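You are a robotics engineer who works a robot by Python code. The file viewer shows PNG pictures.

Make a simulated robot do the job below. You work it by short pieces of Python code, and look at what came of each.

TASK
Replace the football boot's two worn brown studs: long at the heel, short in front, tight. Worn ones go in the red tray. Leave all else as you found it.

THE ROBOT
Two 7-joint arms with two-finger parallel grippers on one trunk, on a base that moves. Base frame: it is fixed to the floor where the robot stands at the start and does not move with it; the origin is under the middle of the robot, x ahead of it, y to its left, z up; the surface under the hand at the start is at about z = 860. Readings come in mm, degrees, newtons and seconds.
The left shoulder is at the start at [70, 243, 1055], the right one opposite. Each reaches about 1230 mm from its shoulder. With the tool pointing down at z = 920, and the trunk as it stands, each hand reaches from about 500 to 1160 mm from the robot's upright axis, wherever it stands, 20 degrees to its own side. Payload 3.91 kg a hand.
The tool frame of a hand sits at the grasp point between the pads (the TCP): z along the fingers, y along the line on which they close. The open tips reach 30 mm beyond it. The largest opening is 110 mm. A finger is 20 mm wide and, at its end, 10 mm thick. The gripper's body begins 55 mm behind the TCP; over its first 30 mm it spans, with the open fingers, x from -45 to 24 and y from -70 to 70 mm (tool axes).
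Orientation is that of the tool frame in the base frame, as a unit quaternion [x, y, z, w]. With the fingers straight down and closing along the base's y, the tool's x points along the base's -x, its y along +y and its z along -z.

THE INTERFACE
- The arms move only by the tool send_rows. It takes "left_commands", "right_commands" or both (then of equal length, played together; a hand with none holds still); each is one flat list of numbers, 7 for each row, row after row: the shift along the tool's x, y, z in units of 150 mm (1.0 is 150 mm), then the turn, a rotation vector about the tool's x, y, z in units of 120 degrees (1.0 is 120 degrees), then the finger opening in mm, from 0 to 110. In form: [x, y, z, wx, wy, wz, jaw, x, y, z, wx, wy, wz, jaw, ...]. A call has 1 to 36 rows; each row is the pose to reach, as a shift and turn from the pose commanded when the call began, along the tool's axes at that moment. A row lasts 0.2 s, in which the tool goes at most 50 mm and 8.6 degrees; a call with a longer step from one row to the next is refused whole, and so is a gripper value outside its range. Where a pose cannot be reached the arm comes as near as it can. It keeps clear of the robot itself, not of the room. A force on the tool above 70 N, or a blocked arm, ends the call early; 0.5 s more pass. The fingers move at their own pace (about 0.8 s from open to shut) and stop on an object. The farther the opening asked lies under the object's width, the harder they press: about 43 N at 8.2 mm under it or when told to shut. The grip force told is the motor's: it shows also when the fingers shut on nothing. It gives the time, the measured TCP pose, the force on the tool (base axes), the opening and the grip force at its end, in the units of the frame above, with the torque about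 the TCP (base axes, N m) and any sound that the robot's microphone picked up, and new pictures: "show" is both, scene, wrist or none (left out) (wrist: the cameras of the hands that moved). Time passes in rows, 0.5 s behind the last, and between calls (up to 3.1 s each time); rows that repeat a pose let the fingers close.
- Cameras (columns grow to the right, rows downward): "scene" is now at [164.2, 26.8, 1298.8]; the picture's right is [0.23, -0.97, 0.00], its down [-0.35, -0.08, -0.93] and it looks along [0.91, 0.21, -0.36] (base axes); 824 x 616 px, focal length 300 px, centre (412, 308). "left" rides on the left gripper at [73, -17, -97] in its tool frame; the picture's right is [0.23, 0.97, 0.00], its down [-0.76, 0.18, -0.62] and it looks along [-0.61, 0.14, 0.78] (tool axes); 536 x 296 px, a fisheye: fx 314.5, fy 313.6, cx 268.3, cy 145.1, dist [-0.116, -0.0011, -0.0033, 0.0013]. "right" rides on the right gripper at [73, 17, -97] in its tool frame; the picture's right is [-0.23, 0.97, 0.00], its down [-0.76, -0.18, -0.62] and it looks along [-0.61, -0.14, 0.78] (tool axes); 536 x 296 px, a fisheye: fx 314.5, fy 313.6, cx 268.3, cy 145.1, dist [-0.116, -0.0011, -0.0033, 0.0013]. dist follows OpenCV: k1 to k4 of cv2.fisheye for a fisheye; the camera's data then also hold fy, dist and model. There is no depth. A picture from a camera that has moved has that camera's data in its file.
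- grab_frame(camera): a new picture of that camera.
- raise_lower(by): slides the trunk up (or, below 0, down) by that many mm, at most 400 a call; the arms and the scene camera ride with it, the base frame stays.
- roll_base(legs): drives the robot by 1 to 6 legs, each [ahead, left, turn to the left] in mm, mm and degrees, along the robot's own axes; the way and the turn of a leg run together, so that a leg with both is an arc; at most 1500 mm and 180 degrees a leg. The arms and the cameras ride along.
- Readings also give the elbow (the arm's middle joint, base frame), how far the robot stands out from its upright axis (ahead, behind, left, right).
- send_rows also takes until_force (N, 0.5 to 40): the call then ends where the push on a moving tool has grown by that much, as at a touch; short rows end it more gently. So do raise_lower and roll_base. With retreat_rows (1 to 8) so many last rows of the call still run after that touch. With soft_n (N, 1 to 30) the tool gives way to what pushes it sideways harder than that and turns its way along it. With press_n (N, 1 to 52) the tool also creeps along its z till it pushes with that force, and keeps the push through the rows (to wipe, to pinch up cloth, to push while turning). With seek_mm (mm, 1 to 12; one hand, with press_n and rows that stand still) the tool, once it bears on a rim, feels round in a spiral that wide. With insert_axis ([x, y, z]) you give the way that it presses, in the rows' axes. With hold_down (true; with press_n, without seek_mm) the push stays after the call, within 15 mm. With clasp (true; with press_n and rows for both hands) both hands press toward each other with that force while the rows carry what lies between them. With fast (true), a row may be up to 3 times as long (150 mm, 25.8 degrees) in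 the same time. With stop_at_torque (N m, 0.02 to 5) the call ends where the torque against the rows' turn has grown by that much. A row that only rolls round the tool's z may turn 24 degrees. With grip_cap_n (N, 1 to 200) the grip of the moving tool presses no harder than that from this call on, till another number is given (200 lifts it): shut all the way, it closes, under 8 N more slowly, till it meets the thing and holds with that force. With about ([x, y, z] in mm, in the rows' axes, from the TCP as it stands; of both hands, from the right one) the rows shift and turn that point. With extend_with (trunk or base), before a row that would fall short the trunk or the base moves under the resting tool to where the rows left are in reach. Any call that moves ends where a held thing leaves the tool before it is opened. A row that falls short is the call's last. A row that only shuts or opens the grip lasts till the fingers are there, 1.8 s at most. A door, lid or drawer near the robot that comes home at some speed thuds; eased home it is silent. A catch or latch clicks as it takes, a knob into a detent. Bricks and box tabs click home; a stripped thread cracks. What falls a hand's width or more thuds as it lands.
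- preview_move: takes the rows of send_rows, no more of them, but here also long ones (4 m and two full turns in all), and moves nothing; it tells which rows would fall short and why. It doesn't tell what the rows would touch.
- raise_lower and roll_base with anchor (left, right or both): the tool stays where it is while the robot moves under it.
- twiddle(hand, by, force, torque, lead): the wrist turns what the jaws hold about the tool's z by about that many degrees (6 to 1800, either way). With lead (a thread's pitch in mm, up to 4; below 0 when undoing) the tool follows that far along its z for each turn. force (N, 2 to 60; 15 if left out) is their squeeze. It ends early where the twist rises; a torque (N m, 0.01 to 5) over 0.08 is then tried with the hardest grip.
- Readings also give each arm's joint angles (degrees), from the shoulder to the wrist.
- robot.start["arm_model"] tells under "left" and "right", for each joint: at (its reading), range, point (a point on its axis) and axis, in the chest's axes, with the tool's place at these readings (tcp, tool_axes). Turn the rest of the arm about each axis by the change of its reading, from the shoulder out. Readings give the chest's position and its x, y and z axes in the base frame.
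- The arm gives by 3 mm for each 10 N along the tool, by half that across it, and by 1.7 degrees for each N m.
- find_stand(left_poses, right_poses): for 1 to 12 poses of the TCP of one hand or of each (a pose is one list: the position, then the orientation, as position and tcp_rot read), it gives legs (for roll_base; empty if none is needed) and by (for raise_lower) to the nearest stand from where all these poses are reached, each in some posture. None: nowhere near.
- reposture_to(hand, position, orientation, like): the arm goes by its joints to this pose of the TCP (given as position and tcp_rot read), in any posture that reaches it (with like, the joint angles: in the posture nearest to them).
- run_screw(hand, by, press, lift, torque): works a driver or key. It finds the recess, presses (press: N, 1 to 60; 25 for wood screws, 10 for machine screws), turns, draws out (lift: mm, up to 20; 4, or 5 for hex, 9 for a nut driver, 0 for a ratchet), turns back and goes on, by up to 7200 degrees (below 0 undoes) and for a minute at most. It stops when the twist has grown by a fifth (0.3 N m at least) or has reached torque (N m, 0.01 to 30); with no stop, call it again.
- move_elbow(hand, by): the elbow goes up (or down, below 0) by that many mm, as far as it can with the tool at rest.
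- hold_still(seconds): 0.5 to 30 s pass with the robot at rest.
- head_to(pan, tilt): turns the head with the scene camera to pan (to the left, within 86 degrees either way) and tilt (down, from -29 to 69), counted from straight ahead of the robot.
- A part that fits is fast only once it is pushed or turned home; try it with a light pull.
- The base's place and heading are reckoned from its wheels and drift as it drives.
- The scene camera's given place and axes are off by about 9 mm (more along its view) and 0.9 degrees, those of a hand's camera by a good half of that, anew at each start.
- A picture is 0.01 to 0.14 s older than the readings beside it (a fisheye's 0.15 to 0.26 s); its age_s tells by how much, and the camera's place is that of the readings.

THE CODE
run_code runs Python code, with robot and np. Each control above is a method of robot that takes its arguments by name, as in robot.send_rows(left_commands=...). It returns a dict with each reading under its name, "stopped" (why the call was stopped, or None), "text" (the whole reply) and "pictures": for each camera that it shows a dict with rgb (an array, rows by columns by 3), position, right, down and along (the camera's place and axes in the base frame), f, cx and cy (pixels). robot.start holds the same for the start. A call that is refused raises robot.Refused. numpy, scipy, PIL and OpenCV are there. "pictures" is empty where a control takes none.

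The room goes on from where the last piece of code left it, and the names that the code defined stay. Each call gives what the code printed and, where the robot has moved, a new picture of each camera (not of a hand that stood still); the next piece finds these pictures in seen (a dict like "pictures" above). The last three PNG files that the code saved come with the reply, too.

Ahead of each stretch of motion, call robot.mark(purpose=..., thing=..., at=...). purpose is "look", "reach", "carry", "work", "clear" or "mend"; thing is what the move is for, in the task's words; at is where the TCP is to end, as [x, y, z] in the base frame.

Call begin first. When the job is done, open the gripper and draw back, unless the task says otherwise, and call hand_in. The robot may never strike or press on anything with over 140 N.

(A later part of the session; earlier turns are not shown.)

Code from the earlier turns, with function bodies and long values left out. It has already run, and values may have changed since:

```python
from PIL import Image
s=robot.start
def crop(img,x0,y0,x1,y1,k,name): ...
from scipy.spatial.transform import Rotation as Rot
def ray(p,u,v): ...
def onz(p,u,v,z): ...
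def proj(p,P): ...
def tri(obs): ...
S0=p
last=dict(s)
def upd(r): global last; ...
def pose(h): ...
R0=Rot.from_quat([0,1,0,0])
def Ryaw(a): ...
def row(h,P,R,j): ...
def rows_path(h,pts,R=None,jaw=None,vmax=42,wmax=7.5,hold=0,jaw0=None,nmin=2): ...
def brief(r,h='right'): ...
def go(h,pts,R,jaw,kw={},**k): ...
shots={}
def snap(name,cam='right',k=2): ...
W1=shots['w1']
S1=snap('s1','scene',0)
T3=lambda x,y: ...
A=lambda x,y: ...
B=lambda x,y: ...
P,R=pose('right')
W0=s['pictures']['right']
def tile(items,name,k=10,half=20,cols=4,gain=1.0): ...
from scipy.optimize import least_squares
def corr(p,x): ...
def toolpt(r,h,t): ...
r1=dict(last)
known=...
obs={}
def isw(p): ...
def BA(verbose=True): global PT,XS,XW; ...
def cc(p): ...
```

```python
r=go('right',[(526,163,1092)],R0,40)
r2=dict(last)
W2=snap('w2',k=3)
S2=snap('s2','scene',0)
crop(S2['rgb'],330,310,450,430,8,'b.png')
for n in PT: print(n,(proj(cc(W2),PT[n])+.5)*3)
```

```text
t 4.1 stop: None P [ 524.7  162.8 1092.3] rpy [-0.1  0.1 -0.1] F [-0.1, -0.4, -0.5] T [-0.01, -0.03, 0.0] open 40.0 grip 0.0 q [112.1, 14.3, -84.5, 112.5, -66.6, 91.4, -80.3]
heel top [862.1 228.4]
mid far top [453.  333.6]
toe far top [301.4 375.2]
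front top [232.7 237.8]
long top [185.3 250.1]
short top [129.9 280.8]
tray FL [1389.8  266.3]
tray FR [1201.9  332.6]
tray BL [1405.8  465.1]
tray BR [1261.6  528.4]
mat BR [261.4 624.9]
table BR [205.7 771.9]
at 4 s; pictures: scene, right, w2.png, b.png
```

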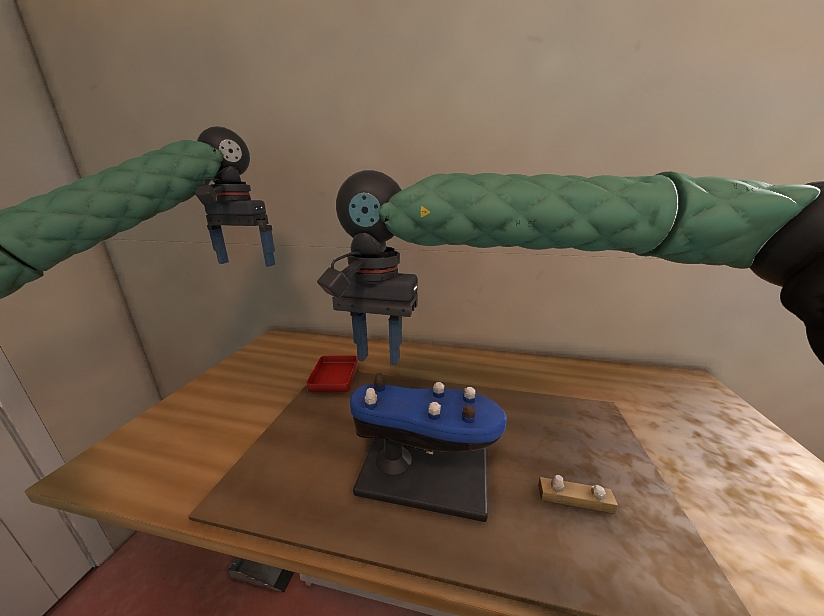

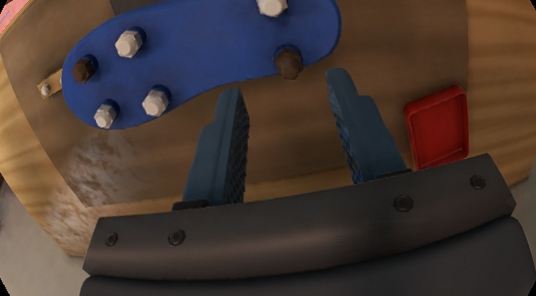

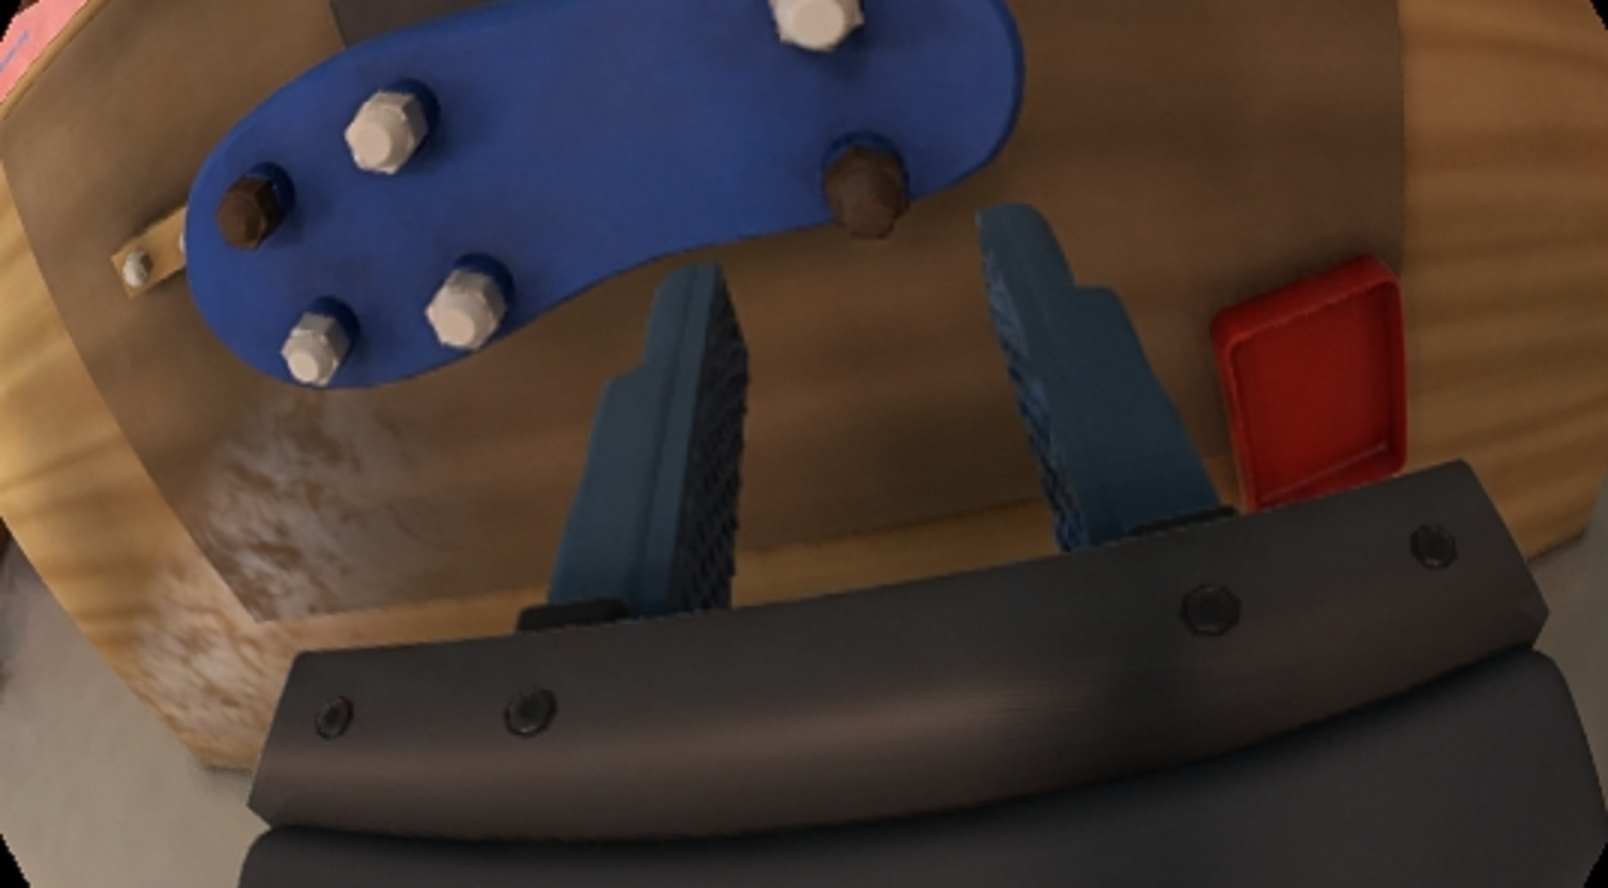

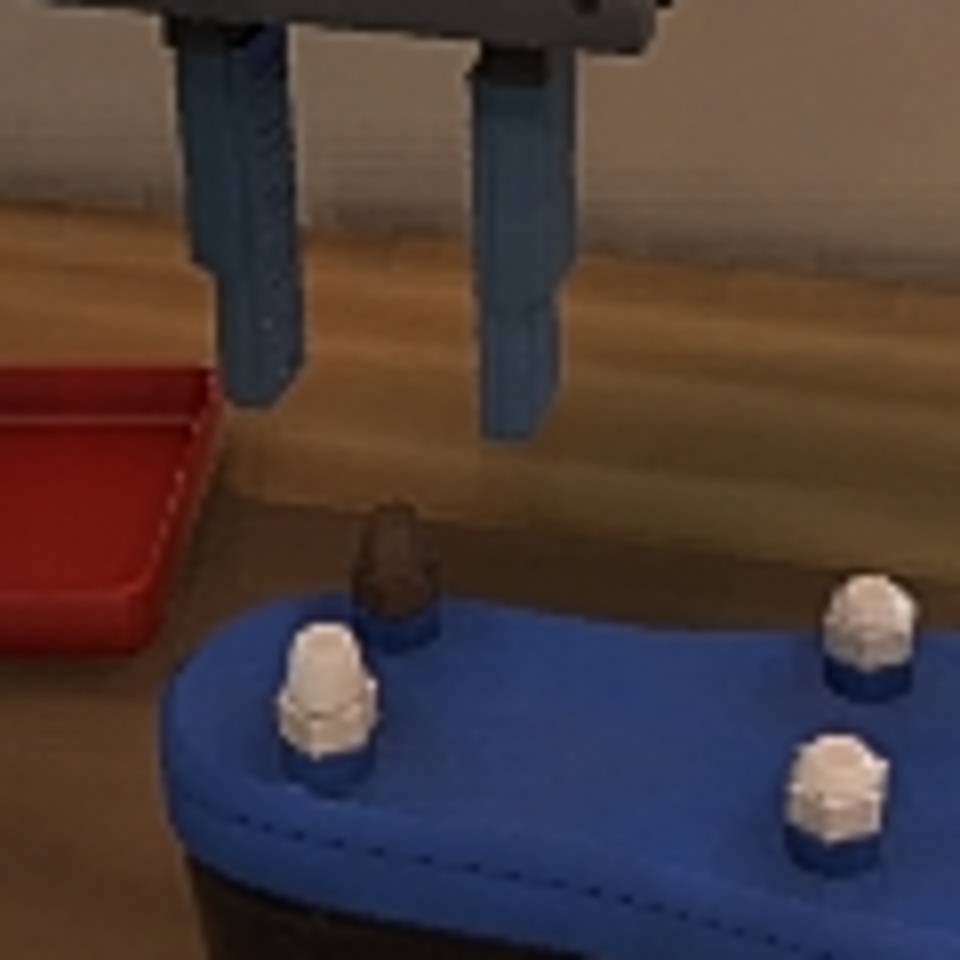

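```python
tile([(W1,T3(1175,60)),(W1,T3(800,125)),(W1,T3(612,165)),(W1,T3(560,60)),(W2,T3(866,187)),(W2,T3(468,305)),(W2,T3(318,345)),(W2,T3(255,205)),(W2,T3(390,130)),(W2,T3(815,60)),(W1,T3(352,113)),(W1,T3(266,158))],'a.png',k=10,half=20,gain=1.3)
tile([(W2,T3(866,187)),(W2,T3(255,205)),(W1,T3(1175,60)),(W1,T3(560,60))],'b.png',k=16,half=22,cols=2,gain=2.4)
```

```text
tile origin 371 0
tile origin 246 21
tile origin 184 35
tile origin 166 0
tile origin 268 42
tile origin 136 81
tile origin 86 95
tile origin 65 48
tile origin 110 23
tile origin 251 0
tile origin 97 17
tile origin 68 32
tile origin 266 40
tile origin 63 46
tile origin 369 -2
tile origin 164 -2
at 4 s; pictures: a.png, b.png
```

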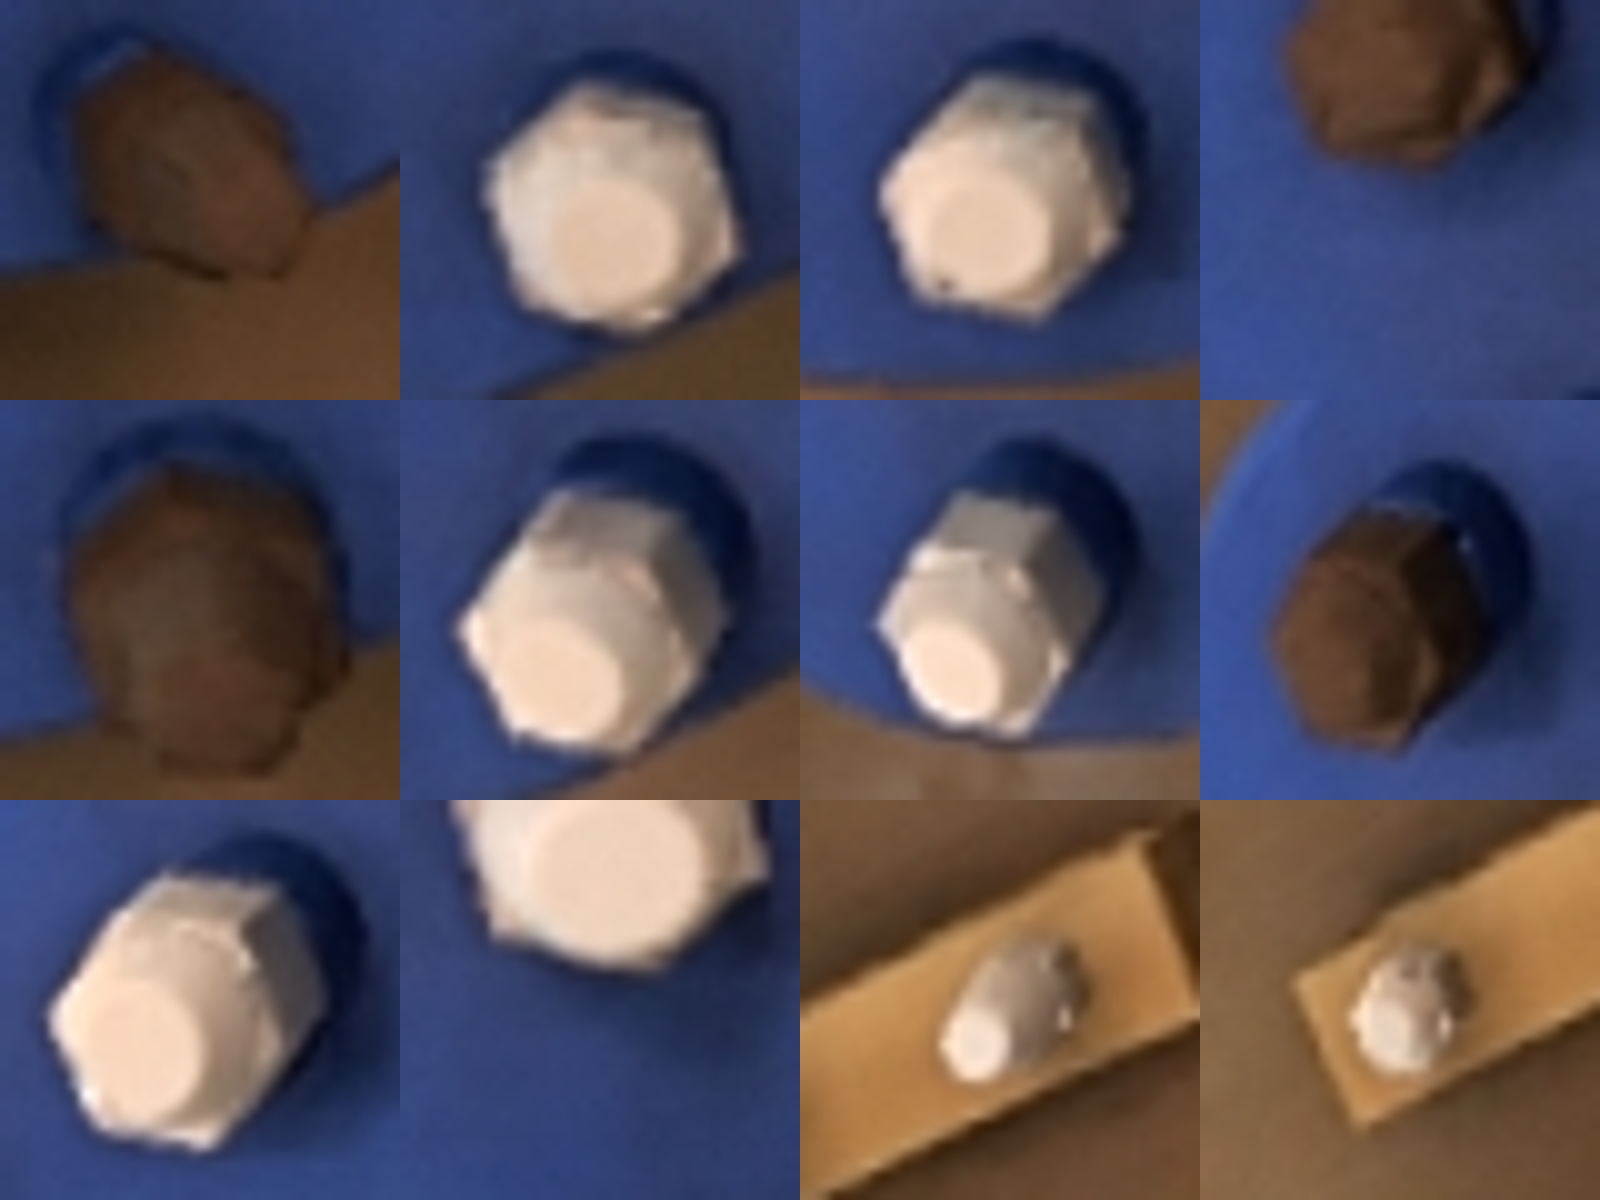

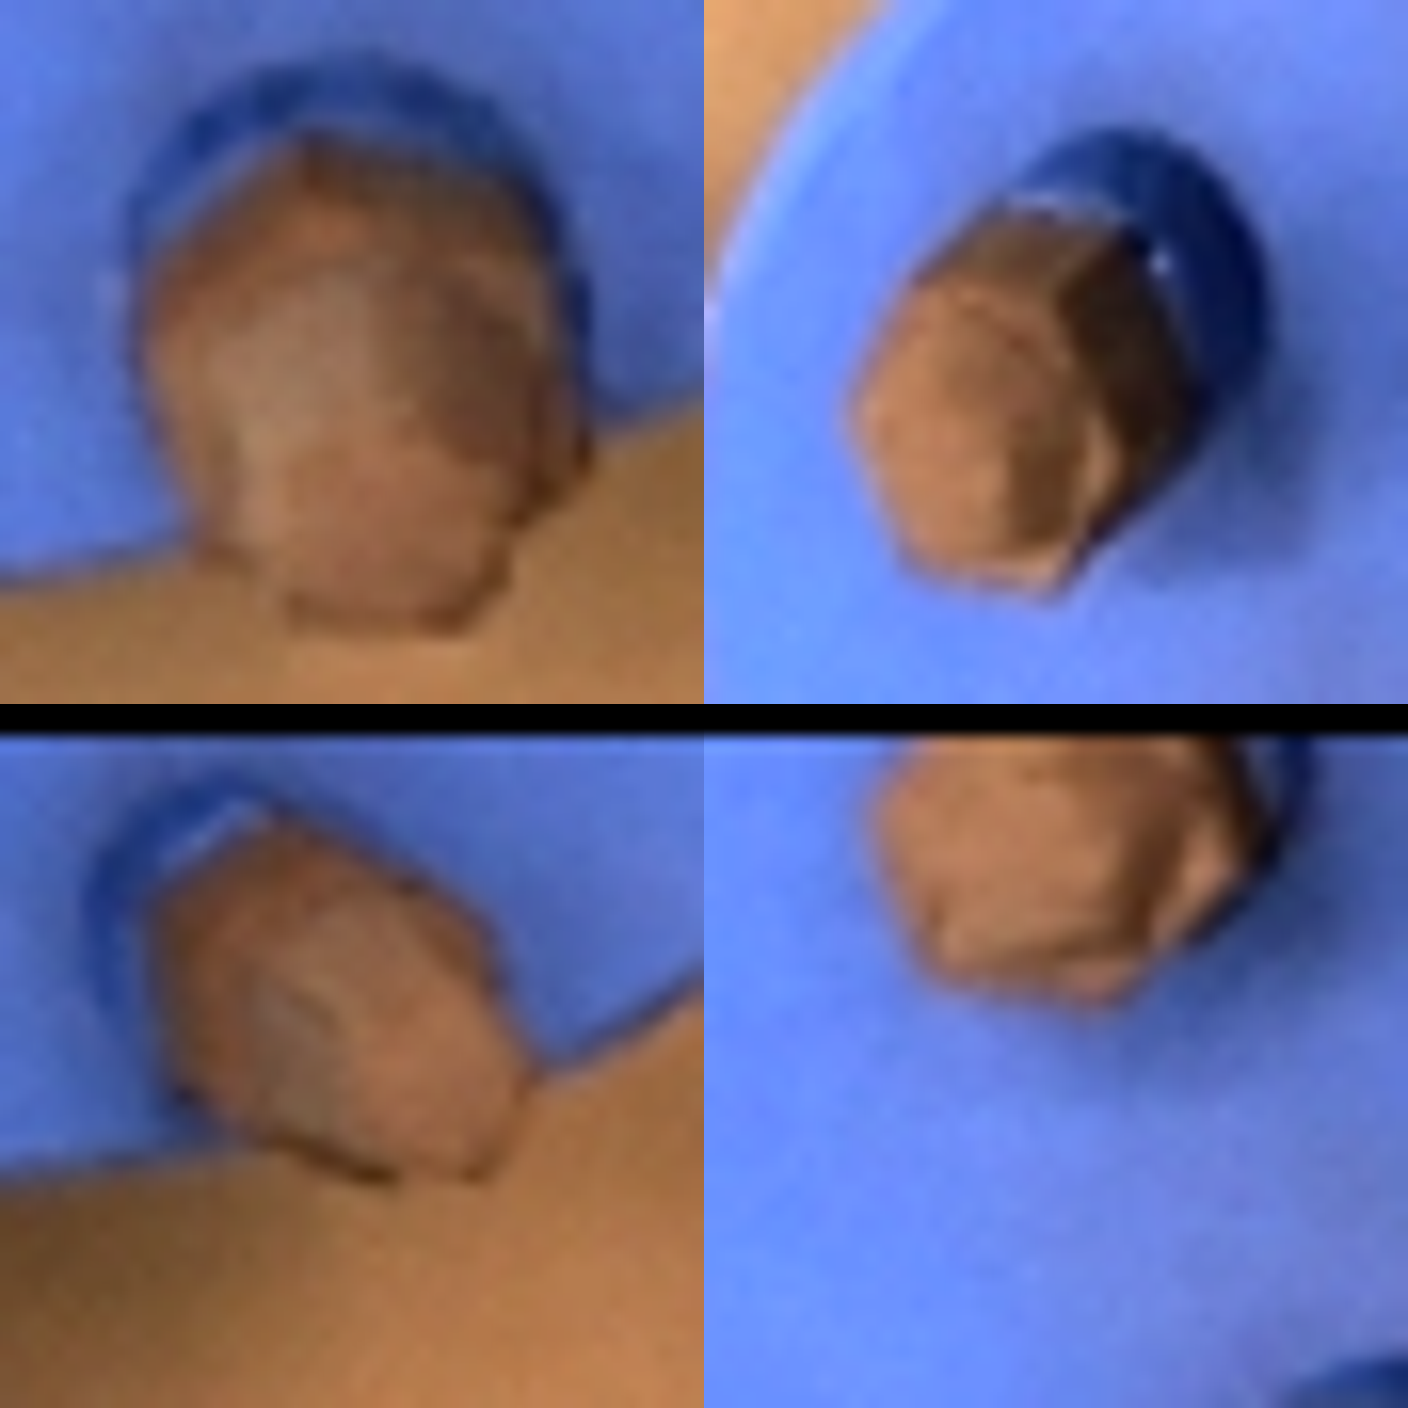

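```python
def TL(o,k=10): return lambda x,y:(o[0]+(x+.5)/k-.5,o[1]+(y+.5)/k-.5)
# (picture, stud, kind, uv)
feat=[]
def add(p,st,t,top=None,ht=(),hb=()):
    if top: feat.append((p,st,'top',t(*top)))
    for q in ht: feat.append((p,st,'ht',t(*q)))
    for q in hb: feat.append((p,st,'hb',t(*q)))
add(W1,'mf',TL((246,21)),(218,240),[(85,188),(128,303),(245,330),(345,250)])
add(W1,'tf',TL((184,35)),(192,228),[(80,197),(120,297),(243,320),(320,238)])
add(W2,'mf',TL((136,81)),(165,273),[(55,232),(110,340),(232,355),(297,265),(247,160),(125,140)],[(160,92),(283,110),(330,213)])
add(W2,'tf',TL((86,95)),(153,275),[(75,225),(115,325),(222,338),(268,262),(222,165),(120,145)],[(160,95),(262,110),(305,200)])
add(W2,'mn',TL((110,23)),(143,245),[(48,222),(92,335),(210,350),(285,252),(245,125)],[(165,75),(280,88),(328,200)])
add(W2,'hn',TL((251,0)),None,[(95,135),(255,168),(372,70)])
add(W2,'heel',TL((266,40),16),None,[(197,552),(595,475)],[(310,137),(503,172),(148,275)])
add(W1,'heel',TL((369,-2),16),None,[(490,225),(395,482)],[(280,108),(150,195),(175,395)])
add(W2,'front',TL((63,46),16),None,[(143,415),(205,575),(355,600),(420,465),(357,295),(215,275)],[(285,208),(425,225),(497,390)])
add(W1,'front',TL((164,-2),16),None,[(163,115),(228,280),(405,312),(545,170)])
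for st,q in [('mf',A(737,220)),('tf',A(890,242)),('mn',A(714,320))]: feat.append((S0,st,'top',q))
known+= [(S2,toolpt(r2,'right',(10,20,30)),TL((330,310),8)(272,405)),(S2,toolpt(r2,'right',(10,-20,30)),TL((330,310),8)(480,438))]
for n in ['heel top','mid far top','toe far top','front top']: obs.pop(n,None)
obs['long top']=[(S0,B(298,212)),(W1,(114.25,41.05))]
obs['short top']=[(S0,B(615,298)),(W1,(86.55,54.75)),(W2,T3(134,270))]
obs['mat BR'].append((W2,T3(261,622))); obs['tray FL'].append((W2,T3(1388,257))); obs['tray FR'].append((W2,T3(1212,322)))
ST={'mf':[532,70,0],'tf':[531,23,0],'mn':[491,69,0],'hn':[491,163,0],'heel':[527,163,0],'front':[490,22,0]}
G=dict(zt=1027.,zht=1021.,zhb=1014.,R=9.,gap=0.)
def vert(sp,z,R): 
    a=np.radians(sp[2]+60*np.arange(6)); return np.c_[sp[0]+R*np.cos(a),sp[1]+R*np.sin(a),np.full(6,z)]
def projN(p,P): return np.array([proj(p,q) for q in P])
def BA2():
    global XW,XS,PT,ST,G
    names=list(obs); sn=list(ST); gn=list(G)
    x0=np.r_[XW,XS,[G[g] for g in gn],np.concatenate([ST[n] for n in sn]),np.concatenate([tri([(cc(p),*uv) for p,uv in obs[n]])[0] for n in names])]
    i0=12+len(gn); i1=i0+3*len(sn)
    def res(x,show=False):
        xw,xs=x[:6],x[6:12]; g=dict(zip(gn,x[12:i0])); st={n:x[i0+3*i:i0+3*i+3] for i,n in enumerate(sn)}; cache={}
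        def C(p):
            if id(p) not in cache: cache[id(p)]=corr(p,xw if isw(p) else xs)
            return cache[id(p)]
        out=[xw[:3]/5,xw[3:]/0.5,xs[:3]/8,xs[3:]/0.8,[g['gap']/1.0]]
        for p,P,uv in known:
            if isw(p):
                # pad face may sit a bit off its nominal place
                side=np.sign((P-p['position'])@np.array(p['right'])); P=P+side*g['gap']*np.array([0,1,0])
            e=proj(C(p),P)-uv; out.append(e/0.8)
            if show: print('k',e.round(1),end=' ')
        for p,n,kind,uv in feat:
            if kind=='top': e=proj(C(p),[st[n][0],st[n][1],g['zt']])-uv
            else:
                E=projN(C(p),vert(st[n],g['z'+kind],g['R']))-uv; e=E[np.argmin((E**2).sum(1))]
            out.append(e/0.6)
            if show: print(n,kind,e.round(1),end='; ')
        for i,n in enumerate(names):
            sg=2.5 if n.startswith(('tray','mat','table')) else 0.6
            for p,uv in obs[n]: out.append((proj(C(p),x[i1+3*i:i1+3*i+3])-uv)/sg)
        return np.concatenate(out)
    o=least_squares(res,x0,loss='soft_l1',max_nfev=40); x=o.x
    XW,XS=x[:6],x[6:12]; G=dict(zip(gn,x[12:i0])); ST={n:x[i0+3*i:i0+3*i+3] for i,n in enumerate(sn)}; PT={n:x[i1+3*i:i1+3*i+3] for i,n in enumerate(names)}
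    res(x,True); print('\ncost',o.cost,'wrist',XW.round(2).tolist(),'scene',XS.round(2).tolist()); print({k:round(v,1) for k,v in G.items()}); print(ST); print(PT)
BA2()
```

```text
k [-1.2 -1.4] k [-1.1 -0.7] k [-0.7 -0.3] k [-0.7  2.3] k [0.5 0. ] k [0.8 2.9] k [ 1.3 -0. ] k [0.3 0.1] k [-1.2 -0.2] k [ 0.8 -0.6] k [-0.2 -0.4] k [ 0.2 -0.1] k [-2.   0.1] k [0.5 0.6] k [-0.4 -0.3] mf top [-0.2 -0.4]; mf ht [0.6 0.4]; mf ht [-0.1  0. ]; mf ht [0.5 0.2]; mf ht [-0.4  0.1]; tf top [-0.2  0.2]; tf ht [ 0.2 -0.5]; tf ht [ 0.4 -0.1]; tf ht [-0.3 -0.2]; tf ht [-0.2 -0.2]; mf top [-0.3  0.2]; mf ht [ 0.4 -0.5]; mf ht [ 0.4 -0.7]; mf ht [-0.   0.1]; mf ht [0.2 0.8]; mf ht [-0.2  0.3]; mf ht [-0.2  0. ]; mf hb [-0.1 -0.6]; mf hb [-0.5 -0.3]; mf hb [-0.   0.2]; tf top [ 0.1 -0.6]; tf ht [ 0.3 -0.1]; tf ht [ 1.6 -0.8]; tf ht [0.3 0. ]; tf ht [0.1 0.3]; tf ht [-0.7  0.3]; tf ht [-0.2  0.4]; tf hb [ 0.  -0.1]; tf hb [-0.6  0.3]; tf hb [0.3 0.8]; mn top [-0.   0.4]; mn ht [ 0.  -0.6]; mn ht [ 0.5 -0.4]; mn ht [ 0.3 -0.2]; mn ht [-0.1 -0.4]; mn ht [-1.   0.3]; mn hb [-0.1  0.1]; mn hb [0.1 0.2]; mn hb [0.  0.6]; hn ht [0.5 0.1]; hn ht [ -3.7 -13.3]; hn ht [0.2 0.8]; heel ht [0.2 0.4]; heel ht [ 0.6 -0.4]; heel hb [-0.2 -0.9]; heel hb [2.  0.7]; heel hb [-0.7 -0.1]; heel ht [ 0.4 -0.3]; heel ht [-0.5  1. ]; heel hb [-0.2 -0. ]; heel hb [-0.4  0.9]; heel hb [-0.2 -0.8]; front ht [-0.4  0.2]; front ht [0.2 0.2]; front ht [-0.2  0.3]; front ht [0.3 0.1]; front ht [-0.4  0.2]; front ht [-0.6  0.1]; front hb [ 0.1 -0.1]; front hb [0.3 0.1]; front hb [0.3 0. ]; front ht [ 0.  -0.6]; front ht [-0.3 -0.1]; front ht [ 0.4 -0.2]; front ht [ 0.  -0.2]; mf top [-0.4 -0.2]; tf top [0.4 0.3]; mn top [0.1 0.2]; 
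cost 81.62961216930015 wrist [-9.12, 5.68, -6.46, 0.49, -0.08, -0.53] scene [3.54, 0.75, -19.79, -0.46, -0.12, 0.08]
{'zt': np.float64(1027.7), 'zht': np.float64(1024.4), 'zhb': np.float64(1016.5), 'R': np.float64(9.1), 'gap': np.float64(1.4)}
{'mf': array([530.2,  70.5,   2.7]), 'tf': array([528.8,  22.8,   2.7]), 'mn': array([482.4,  68.8,   1.8]), 'hn': array([492.6, 164.1,   0.9]), 'heel': array([524.2, 164.9,   2. ]), 'front': array([486.7,  21.7,   1.2])}
{'long top': array([ 510.7, -117.6,  907. ]), 'short top': array([ 512.9, -173.5,  897.4]), 'tray FL': array([634.9, 375.5, 903.8]), 'tray FR': array([651.1, 282.4, 907.2]), 'tray BL': array([765.7, 413.7, 895.2]), 'tray BR': array([794.1, 327.2, 888.1]), 'mat BR': array([ 774.4, -286.5,  866.1]), 'table BR': array([ 981.9, -577.6,  865.7])}
at 4 s; pictures: none, as the robot has not moved
```

```python
feat[:]=[f for f in feat if f[1]!='hn']; ST.pop('hn')
robot.mark(purpose='reach',thing='worn brown heel stud',at=[524.2,164.9,1048.5])
r=go('right',[(524.4,164.9,1070),(524.3,164.9,1048.5)],Ryaw(2),30,jaw0=40,vmax=14,kw=dict(until_force=6))
r3=dict(last)
W3=snap('w3',k=0); S3=snap('s3','scene',0)
from PIL import ImageDraw
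def overlay(p,box,k,name,polys=(),gain=1.5):
    x0,y0,x1,y1=box
    im=Image.fromarray(np.clip(np.asarray(p['rgb'])*float(gain),0,255).astype(np.uint8)).crop(box).resize(((x1-x0)*k,(y1-y0)*k),Image.BICUBIC)
    d=ImageDraw.Draw(im); c=cc(p)
    for P,col in polys:
        for q in projN(c,P):
            x,y=(q[0]+.5-x0)*k,(q[1]+.5-y0)*k
            d.ellipse([x-2.5,y-2.5,x+2.5,y+2.5],fill=col)
    im.save(name)
def hexes(n): return [(vert(ST[n],G['zht'],G['R']),'yellow'),(vert(ST[n],G['zhb'],G['R']),'red')]
def tips(r): 
    w=r['right_opening']/2+G['gap']
    return [([toolpt(r,'right',(a,b*w,30)) for a in (-10,0,10) for b in (-1,1)],'lime')]
overlay(W3,(225,45,345,155),9,'a.png',hexes('heel')+tips(r3))
overlay(S3,(350,355,410,415),16,'b.png',hexes('heel')+tips(r3))
```

```text
t 6.4 stop: None P [ 525.2  165.2 1047.2] rpy [ 0.3 -0.   1.9] F [-0.3, -0.3, -0.5] T [0.02, 0.0, 0.01] open 30.1 grip 0.1 q [109.6, 14.1, -86.8, 114.1, -70.0, 89.0, -81.4]
at 6 s; pictures: scene, right, a.png, b.png
```

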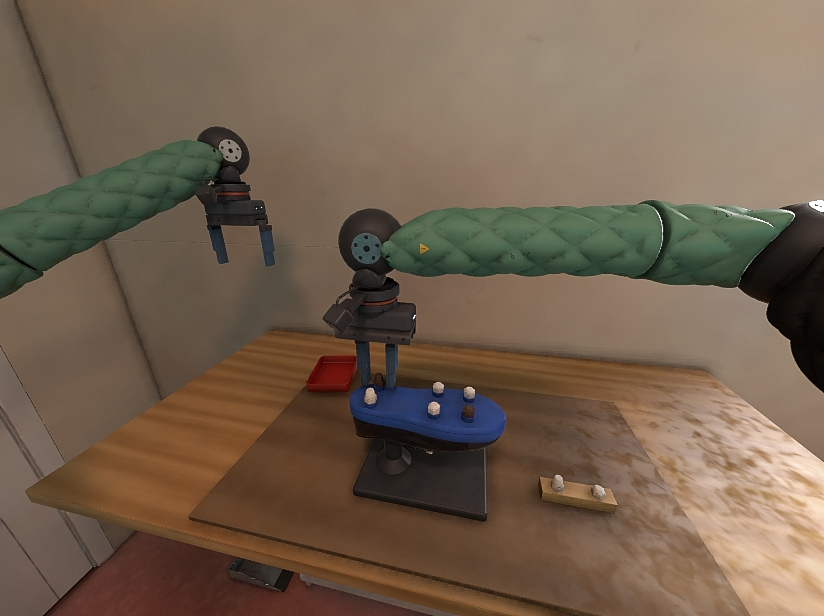

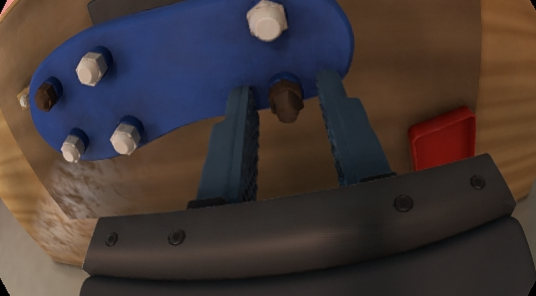

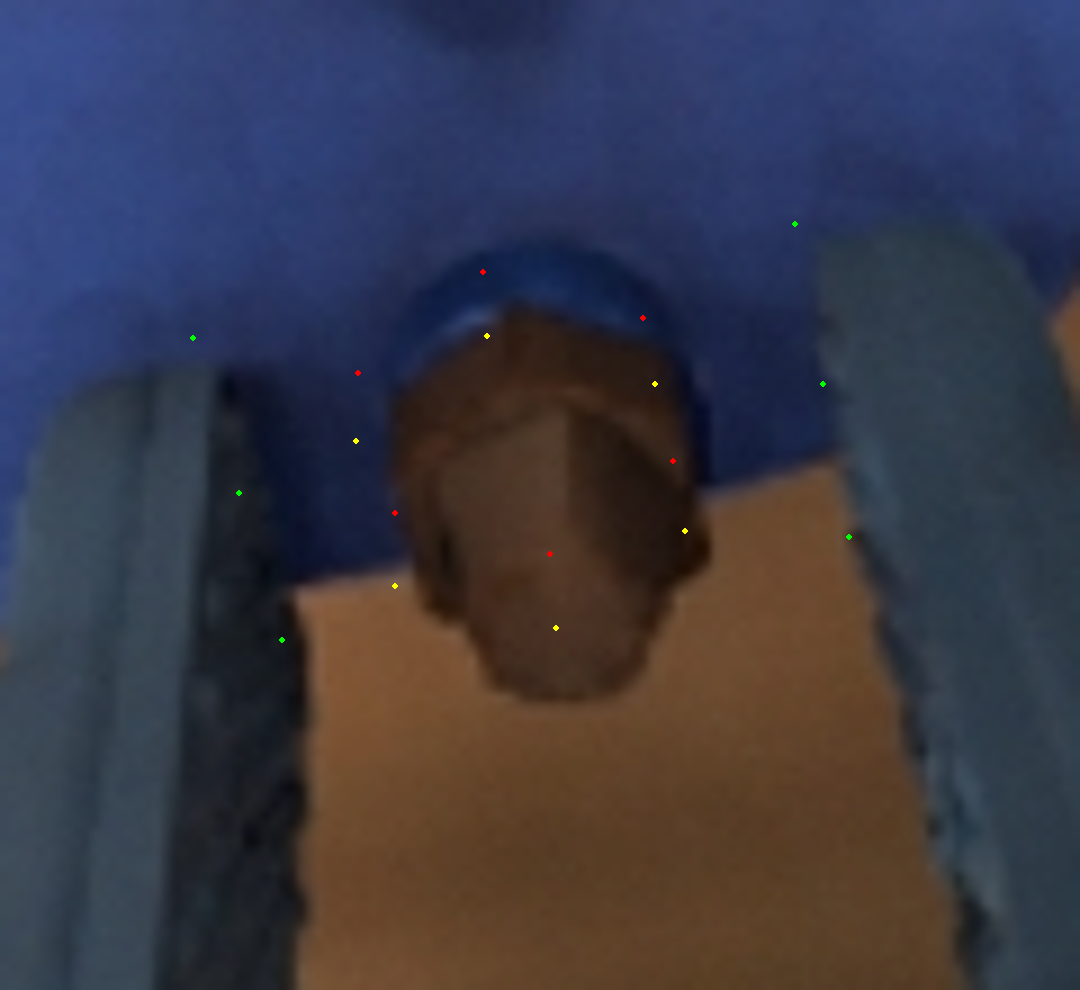

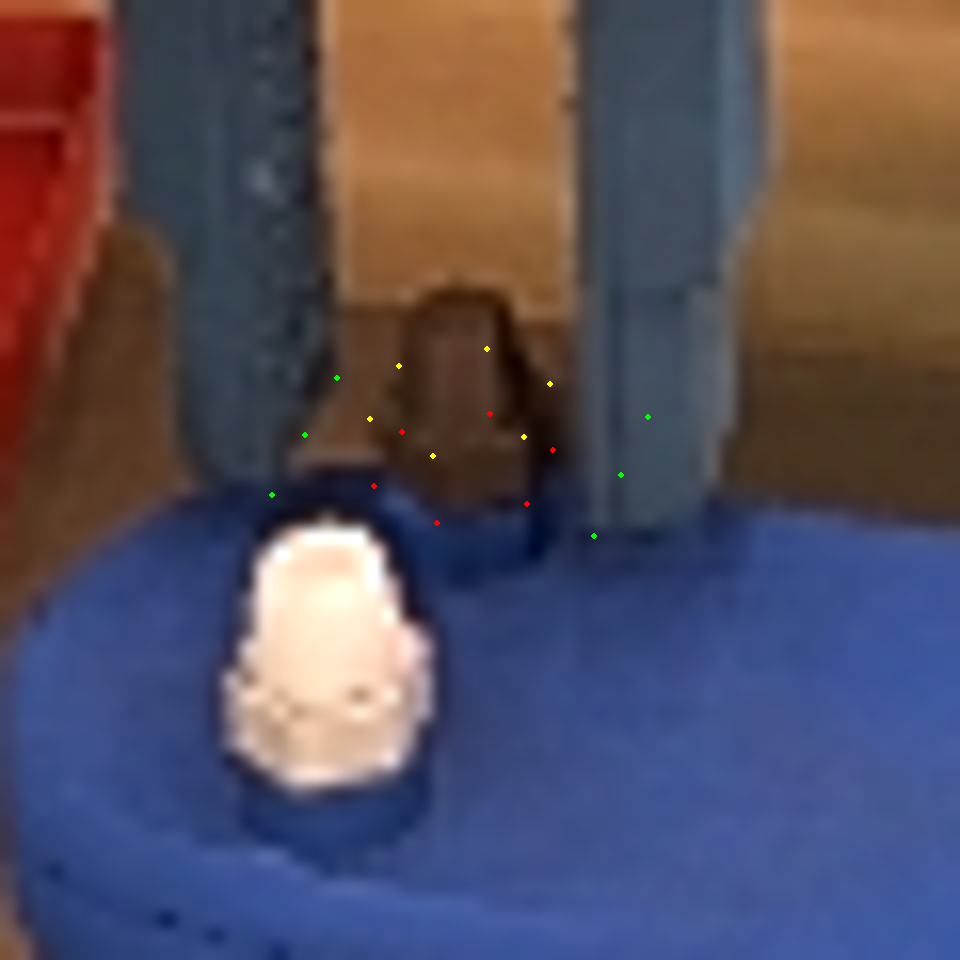

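```python
def camtool(p,r):
    P=np.array(r['right_position']);R=Rot.from_quat(r['right_tcp_rot'])
    M=np.array([p['right'],p['down'],p['along']],float).T
    return R.inv().apply(p['position']-P).round(2).tolist(), (R.inv()*Rot.from_matrix(M)).as_rotvec(degrees=True).round(2).tolist()
for p_,r_ in [(W0,s),(W1,r1),(W2,r2),(W3,r3)]: print(camtool(p_,r_))
g=robot.grab_frame(camera='right'); print(g.keys()); print(g.get('text'))
print(camtool(seen['right'],r3))
tile([(W3,T3(275,207)),(W3,T3(378,413)),(W3,T3(219,444)),(W3,T3(140,291)),(W3,T3(803,60)),(W3,T3(860,305))],'a.png',k=11,half=24,cols=3,gain=1.3)
```

```text
([71.6, 18.51, -95.84], [-27.35, -34.51, 98.76])
([73.29, 17.4, -97.15], [-27.51, -34.49, 98.8])
([73.73, 16.26, -96.79], [-27.53, -34.35, 98.95])
([71.9, 19.14, -97.79], [-27.35, -34.56, 98.77])
dict_keys(['stopped', 'text', 'taken', 'pictures'])
taken
([71.9, 19.14, -97.79], [-27.35, -34.56, 98.77])
tile origin 67 45
tile origin 102 113
tile origin 49 124
tile origin 22 73
tile origin 243 -4
tile origin 262 77
at 6 s; pictures: a.png
```

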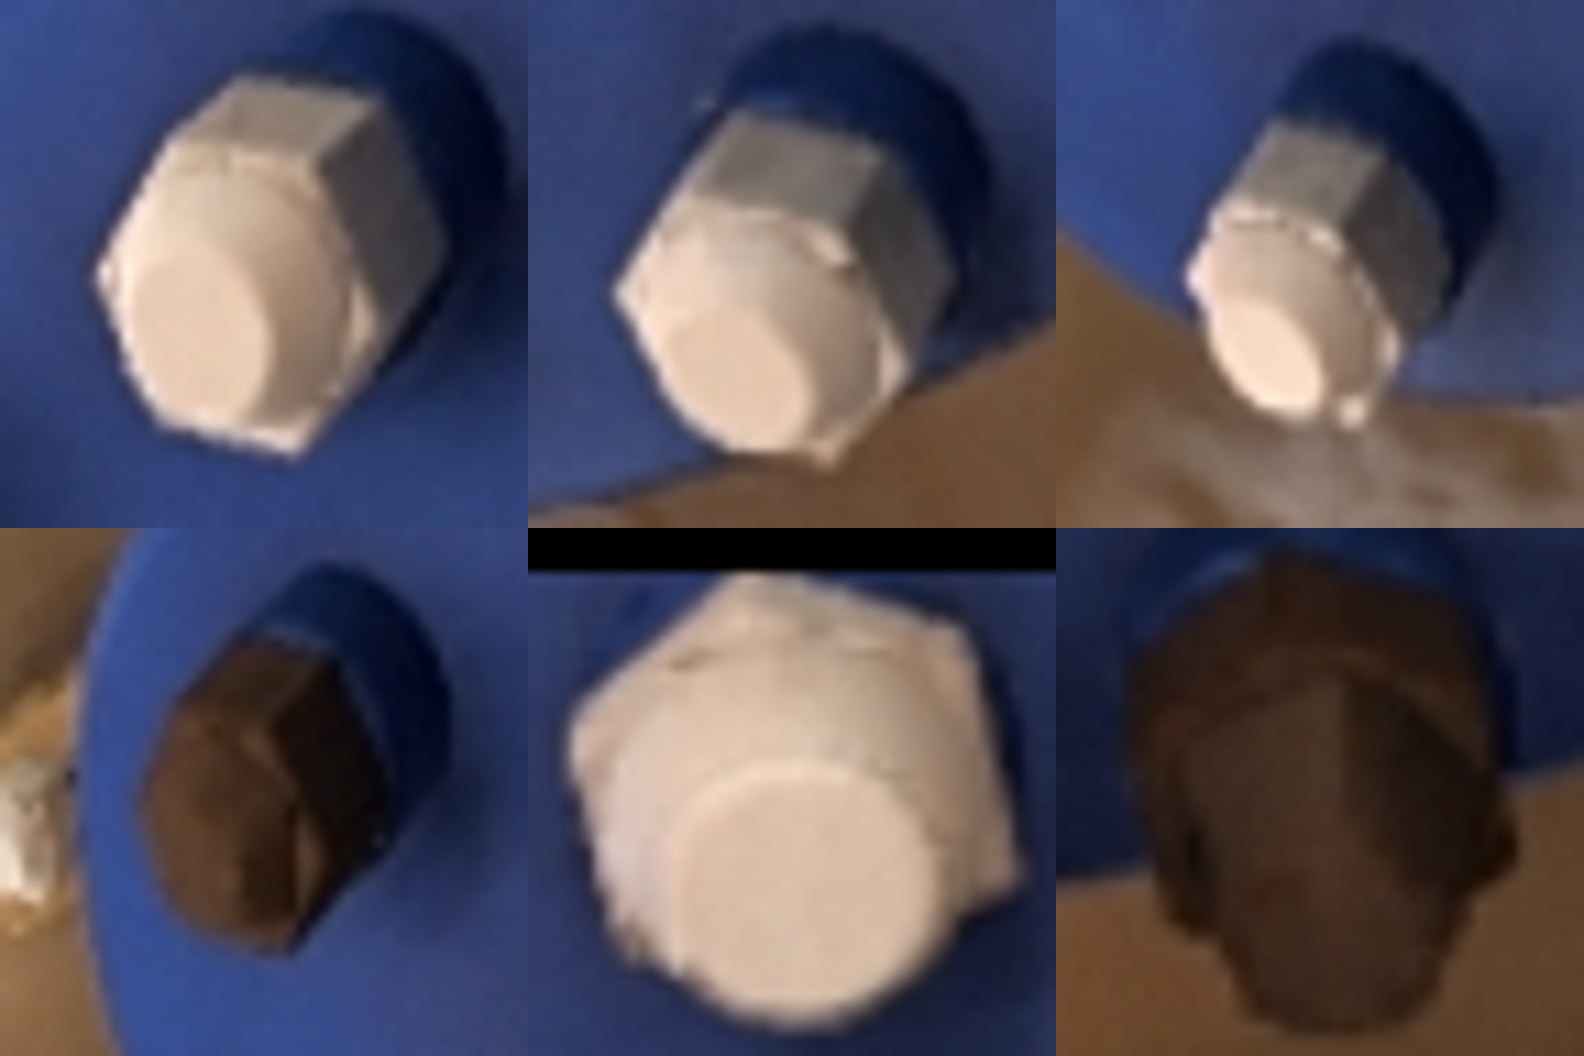

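```python
t=lambda o:TL(o,11)
add(W3,'mn',t((67,45)),(198,340),[(98,275),(158,425),(298,458),(375,325),(320,155),(172,135)],[(235,75),(378,98),(447,255)])
add(W3,'mf',t((102,113)),(210,380),[(85,292),(300,465),(382,370),(320,222),(160,195)],[(210,108),(358,148),(428,285)])
add(W3,'tf',t((49,124)),(210,355),[(128,275),(300,428),(347,350),(287,222),(162,203)],[(215,122),(330,147),(395,275)])
add(W3,'front',t((22,73)),None,[(143,270),(288,428),(330,335),(272,200),(180,172)],[(245,107),(333,127),(390,275)])
add(W3,'hn',t((243,-4)),None,[(497,350),(102,435)],[(433,95),(40,210)])
add(W3,'heel',t((262,77)),None,[(128,398),(463,330)],[(218,22),(405,65),(70,140)])
ST['hn']=np.array([486.,164,2])
FR={}  # id(picture)-> dict
CT_t=np.array([72.7,17.6,-97.0]); CT_R=Rot.from_rotvec([-27.43,-34.48,98.82],degrees=True)
def reg(p,r):
    P=np.array(r['right_position'],float);R=Rot.from_quat(r['right_tcp_rot'])
    if isw(p):
        M=Rot.from_matrix(np.array([p['right'],p['down'],p['along']],float).T)
        R2=M*CT_R.inv(); Rm=Rot.concatenate([R,R2]).mean(); P2=p['position']-R2.apply(CT_t)
        FR[id(p)]=dict(p=p,P=(P+P2)/2,R=Rm,d=np.zeros(6),Pr=P,Pc=P2,open=r['right_opening'])
    else: FR[id(p)]=dict(p=p,d=np.zeros(6))
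for p_,r_ in [(W0,s),(W1,r1),(W2,r2),(W3,r3),(S0,s),(S1,r1),(S2,r2),(S3,r3)]: reg(p_,r_)
def hand(f,d=None):
    d=f['d'] if d is None else d
    return f['P']+d[:3],Rot.from_rotvec(np.radians(d[3:]))*f['R']
def camof(p,xw,xs,d):
    if isw(p):
        P,R=hand(FR[id(p)],d); q=dict(p); q['position']=P+R.apply(CT_t); q['right'],q['down'],q['along']=(R*CT_R).as_matrix().T
        return corr(q,xw)
    return corr(p,xs+d)
def cc(p): return camof(p,XW,XS,FR[id(p)]['d'])
def projN(p,P):
    q=np.atleast_2d(np.array(P,float))-p['position']; c=np.c_[q@p['right'],q@p['down'],q@p['along']]
    if isw(p):
        r=np.hypot(c[:,0],c[:,1])+1e-9; th=np.arctan2(r,c[:,2]); k=p['dist']
        td=th*(1+k[0]*th**2+k[1]*th**4+k[2]*th**6+k[3]*th**8)
        return np.c_[p['cx']+p['f']*td*c[:,0]/r,p['cy']+p['fy']*td*c[:,1]/r]
    return np.c_[p['cx']+p['f']*c[:,0]/c[:,2],p['cy']+p['f']*c[:,1]/c[:,2]]
# finger corners: (picture, wrist picture of that moment, sx, sy, uv)
t9=TL((225,45),9); t16=TL((350,355),16)
fing=[(W0,W0,1,-1,(173.5,102.0)),(W0,W0,-1,-1,(186.7,132.0)),(W0,W0,1,1,(393.0,59.7)),(W0,W0,-1,1,(394.3,91.5)),
 (W1,W1,1,-1,(239.0,86.3)),(W1,W1,-1,-1,(249.0,116.5)),(W1,W1,1,1,(325.0,70.0)),
 (W3,W3,1,-1,t9(228,368)),(W3,W3,-1,-1,t9(308,625)),(W3,W3,1,1,t9(815,240)),
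 (S0,W0,1,1,(525.0,278.3)),(S0,W0,1,-1,(591.5,282.3)),(S1,W1,1,1,(417.9,340.9)),(S1,W1,1,-1,(447.6,343.7)),
 (S2,W2,1,1,TL((330,310),8)(272,405)),(S2,W2,1,-1,TL((330,310),8)(480,438)),(S3,W3,1,-1,t16(590,528)),(S3,W3,1,1,t16(272,482))]
feat+=[(S3,'heel','hb',t16(450,512)),(S3,'heel','hb',t16(530,497)),(S3,'hn','hb',t16(298,790)),(S3,'hn','hb',t16(400,772)),(S3,'hn','hb',t16(230,745))]
G['fw']=10.; G['gap']=0.5
def BA3(show=True):
    global XW,XS,PT,ST,G
    names=list(obs); sn=list(ST); gn=list(G); fn=list(FR)
    x0=np.r_[XW,XS,[G[g] for g in gn],np.concatenate([ST[n] for n in sn]),np.concatenate([PT[n] if n in PT else tri([(cc(p),*uv) for p,uv in obs[n]])[0] for n in names]),np.concatenate([FR[f]['d'] for f in fn])]
    i0=12+len(gn); i1=i0+3*len(sn); i2=i1+3*len(names)
    def res(x,show=False):
        xw,xs=x[:6],x[6:12]; g=dict(zip(gn,x[12:i0])); st={n:x[i0+3*i:i0+3*i+3] for i,n in enumerate(sn)}
        D={f:x[i2+6*i:i2+6*i+6] for i,f in enumerate(fn)}
        C={f:camof(FR[f]['p'],xw,xs,D[f]) for f in fn}
        out=[xw[:3]/5,xw[3:]/0.5,xs[:3]/8,xs[3:]/0.8,[g['gap']/1.0,(g['fw']-10)/1.0]]
        for f in fn: out.append(D[f]/np.array([.6,.6,.6,.08,.08,.08]) if isw(FR[f]['p']) else D[f]/np.array([1,1,1,.1,.1,.1]))
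        for p,w,sx,sy,uv in fing:
            P,R=hand(FR[id(w)],D[id(w)])
            e=projN(C[id(p)],P+R.apply([sx*g['fw'],sy*(FR[id(w)]['open']/2+g['gap']),30]))[0]-uv; out.append(e/0.6)
            if show: print('k',e.round(1),end=' ')
        for p,n,kind,uv in feat:
            pre='r' if n in('long','short') else ''
            if kind=='top': e=projN(C[id(p)],[st[n][0],st[n][1],g[{'long':'ztl','short':'zts'}.get(n,'zt')]])[0]-uv
            else:
                E=projN(C[id(p)],vert(st[n],g[pre+'z'+kind],g['R']))-uv; e=E[np.argmin((E**2).sum(1))]
            out.append(e/0.6)
            if show and np.abs(e).max()>1.2: print(n,kind,e.round(1),end='; ')
        for i,n in enumerate(names):
            sg=3 if n.startswith(('tray','mat','table')) else 0.6
            for p,uv in obs[n]: out.append((projN(C[id(p)],x[i1+3*i:i1+3*i+3])[0]-uv)/sg)
        return np.concatenate(out)
    o=least_squares(res,x0,loss='soft_l1',max_nfev=25); x=o.x
    XW,XS=x[:6],x[6:12]; G=dict(zip(gn,x[12:i0])); ST={n:x[i0+3*i:i0+3*i+3] for i,n in enumerate(sn)}; PT={n:x[i1+3*i:i1+3*i+3] for i,n in enumerate(names)}
    for i,f in enumerate(fn): FR[f]['d']=x[i2+6*i:i2+6*i+6]
    res(x,show); print('\ncost',o.cost,'wrist',XW.round(2).tolist(),'scene',XS.round(2).tolist()); print({k:round(float(v),1) for k,v in G.items()}); print(ST); print(PT)
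    for f in fn:
        if isw(FR[f]['p']): print('hand',hand(FR[f])[0],'read',FR[f]['Pr'],'cam',FR[f]['Pc'])
BA3()
```

```text
k [0.6 0.2] k [-0.2 -1.8] k [0.  0.1] k [ 0.  -0.2] k [0.3 0.1] k [0.1 0.6] k [ 0.2 -0.3] k [-0.6 -1.2] k [-0.2  1.2] k [-0.1  0.2] k [ 0.2 -0. ] k [-0.1 -0.4] k [ 0.3 -0.2] k [-0.6  0.1] k [-0.1  0.4] k [ 0.3 -0.4] k [-0.3 -0.1] k [0.1 0.3] tf ht [ 1.6 -1.1]; heel hb [1.6 0.6]; hn hb [ 0.7 -1.7]; 
cost 67.23856290153951 wrist [-9.34, 4.57, -4.0, 0.1, 0.08, -0.11] scene [2.8, 1.18, -16.65, -0.45, -0.07, 0.1]
{'zt': 1026.7, 'zht': 1023.0, 'zhb': 1015.4, 'R': 9.1, 'gap': 0.8, 'fw': 9.1}
{'mf': array([532.5,  71.3,   1.5]), 'tf': array([530.8,  23.9,   1.8]), 'mn': array([484.6,  70. ,   1.5]), 'heel': array([526.8, 165.5,   2.5]), 'front': array([488.8,  23.2,   0.1]), 'hn': array([486. , 164.3,   3.7])}
{'long top': array([ 513.2, -116. ,  904.5]), 'short top': array([ 514.9, -172. ,  895.6]), 'tray FL': array([642.5, 380. , 898.8]), 'tray FR': array([657.6, 284.9, 903.4]), 'tray BL': array([778.4, 421.6, 887.8]), 'tray BR': array([800.9, 329.7, 886.1]), 'mat BR': array([ 776.6, -285.4,  864.9]), 'table BR': array([ 982.4, -575.9,  865. ])}
hand [ 729.7 -117.9 1179.5] read [ 729.2 -118.3 1180.3] cam [ 730.2 -117.5 1179.1]
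hand [ 534.1   80.2 1130. ] read [ 534.3   80.1 1130.1] cam [ 533.8   80.  1130.3]
hand [ 524.3  162.3 1092.6] read [ 524.7  162.8 1092.3] cam [ 523.6  161.7 1092. ]
hand [ 525.5  165.7 1047.6] read [ 525.2  165.2 1047.2] cam [ 525.9  166.6 1048. ]
at 6 s; pictures: none, as the robot has not moved
```

```python
def rel(h,d,jaw,n=2,hold=0,rv=(0,0,0),kw={},jaw0=None):
    p0,r0=pose(h); out=[]
    j0=jaw if jaw0 is None else jaw0
    for i in range(1,n+1):
        a=i/n
        out+=list(r0.inv().apply(np.array(d,float)*a)/150)+list(r0.inv().apply(np.array(rv,float)*a)/120)+[j0+(jaw-j0)*a]
    out+=out[-7:]*hold
    r=upd(robot.send_rows(**{h+'_commands':[float(x) for x in out]},**kw)); brief(r,h); return r
r=rel('right',(1.2,-0.2,-0.3),8,n=2,hold=4,rv=(-0.2,0,0.3),jaw0=30)
print(r['text'])
r4=dict(last); W4=snap('w4',k=0); reg(W4,r4)
overlay(W4,(225,45,345,155),9,'a.png',hexes('heel'))
```

```text
t 7.7 stop: None P [ 527.6  165.6 1048.3] rpy [-0.2  0.   2.3] F [-0.1, -1.8, 0.4] T [-0.07, 0.0, -0.01] open 16.0 grip 35.9 q [109.6, 13.9, -86.9, 113.9, -69.9, 89.5, -82.0]
time_s: 7.7
left_position: [699.6, 527.2, 1183.4]
left_tcp_rot: [0.0, 1.0, -0.002, 0.0]
left_contact_force: [-0.5, -0.7, 0.3]
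left_mean force: [0.09, -0.03, -0.13]
left_wrist_torque: [0.01, 0.0, -0.01]
left_opening: 110.0
left_grip_force: 0.0
left_joint angles: [114.3, 67.3, -85.2, 95.9, 102.7, -115.5, 31.9]
left_elbow: [291.0, 727.0, 1159.4]
right_position: [527.6, 165.6, 1048.3]
right_tcp_rot: [-0.02, 1.0, -0.002, 0.0]
right_contact_force: [-0.1, -1.8, 0.4]
right_mean force: [-0.11, -2.14, 0.08]
right_wrist_torque: [-0.07, 0.0, -0.01]
right_opening: 16.0
right_grip_force: 35.9
right_joint angles: [109.6, 13.9, -86.9, 113.9, -69.9, 89.5, -82.0]
right_elbow: [573.6, -336.5, 1236.2]
right joints allow a turn about the tool's z of: [310.0, -90.0]
trunk travel left (down, up): [-500.0, 440.0]
robot x, y, heading: [1.7, 2.1, 0.0]
stands out: [766.0, 270.0, 814.0, 403.0]
chest position: [9.5, 3.1, 1054.5]
chest axes: [[1.0, 0.0, -0.0088], [0.0, 1.0, -0.004], [0.0088, 0.004, 1.0]]
head pan, tilt: [13.1, 20.6]
at 8 s; pictures: scene, right, a.png
```

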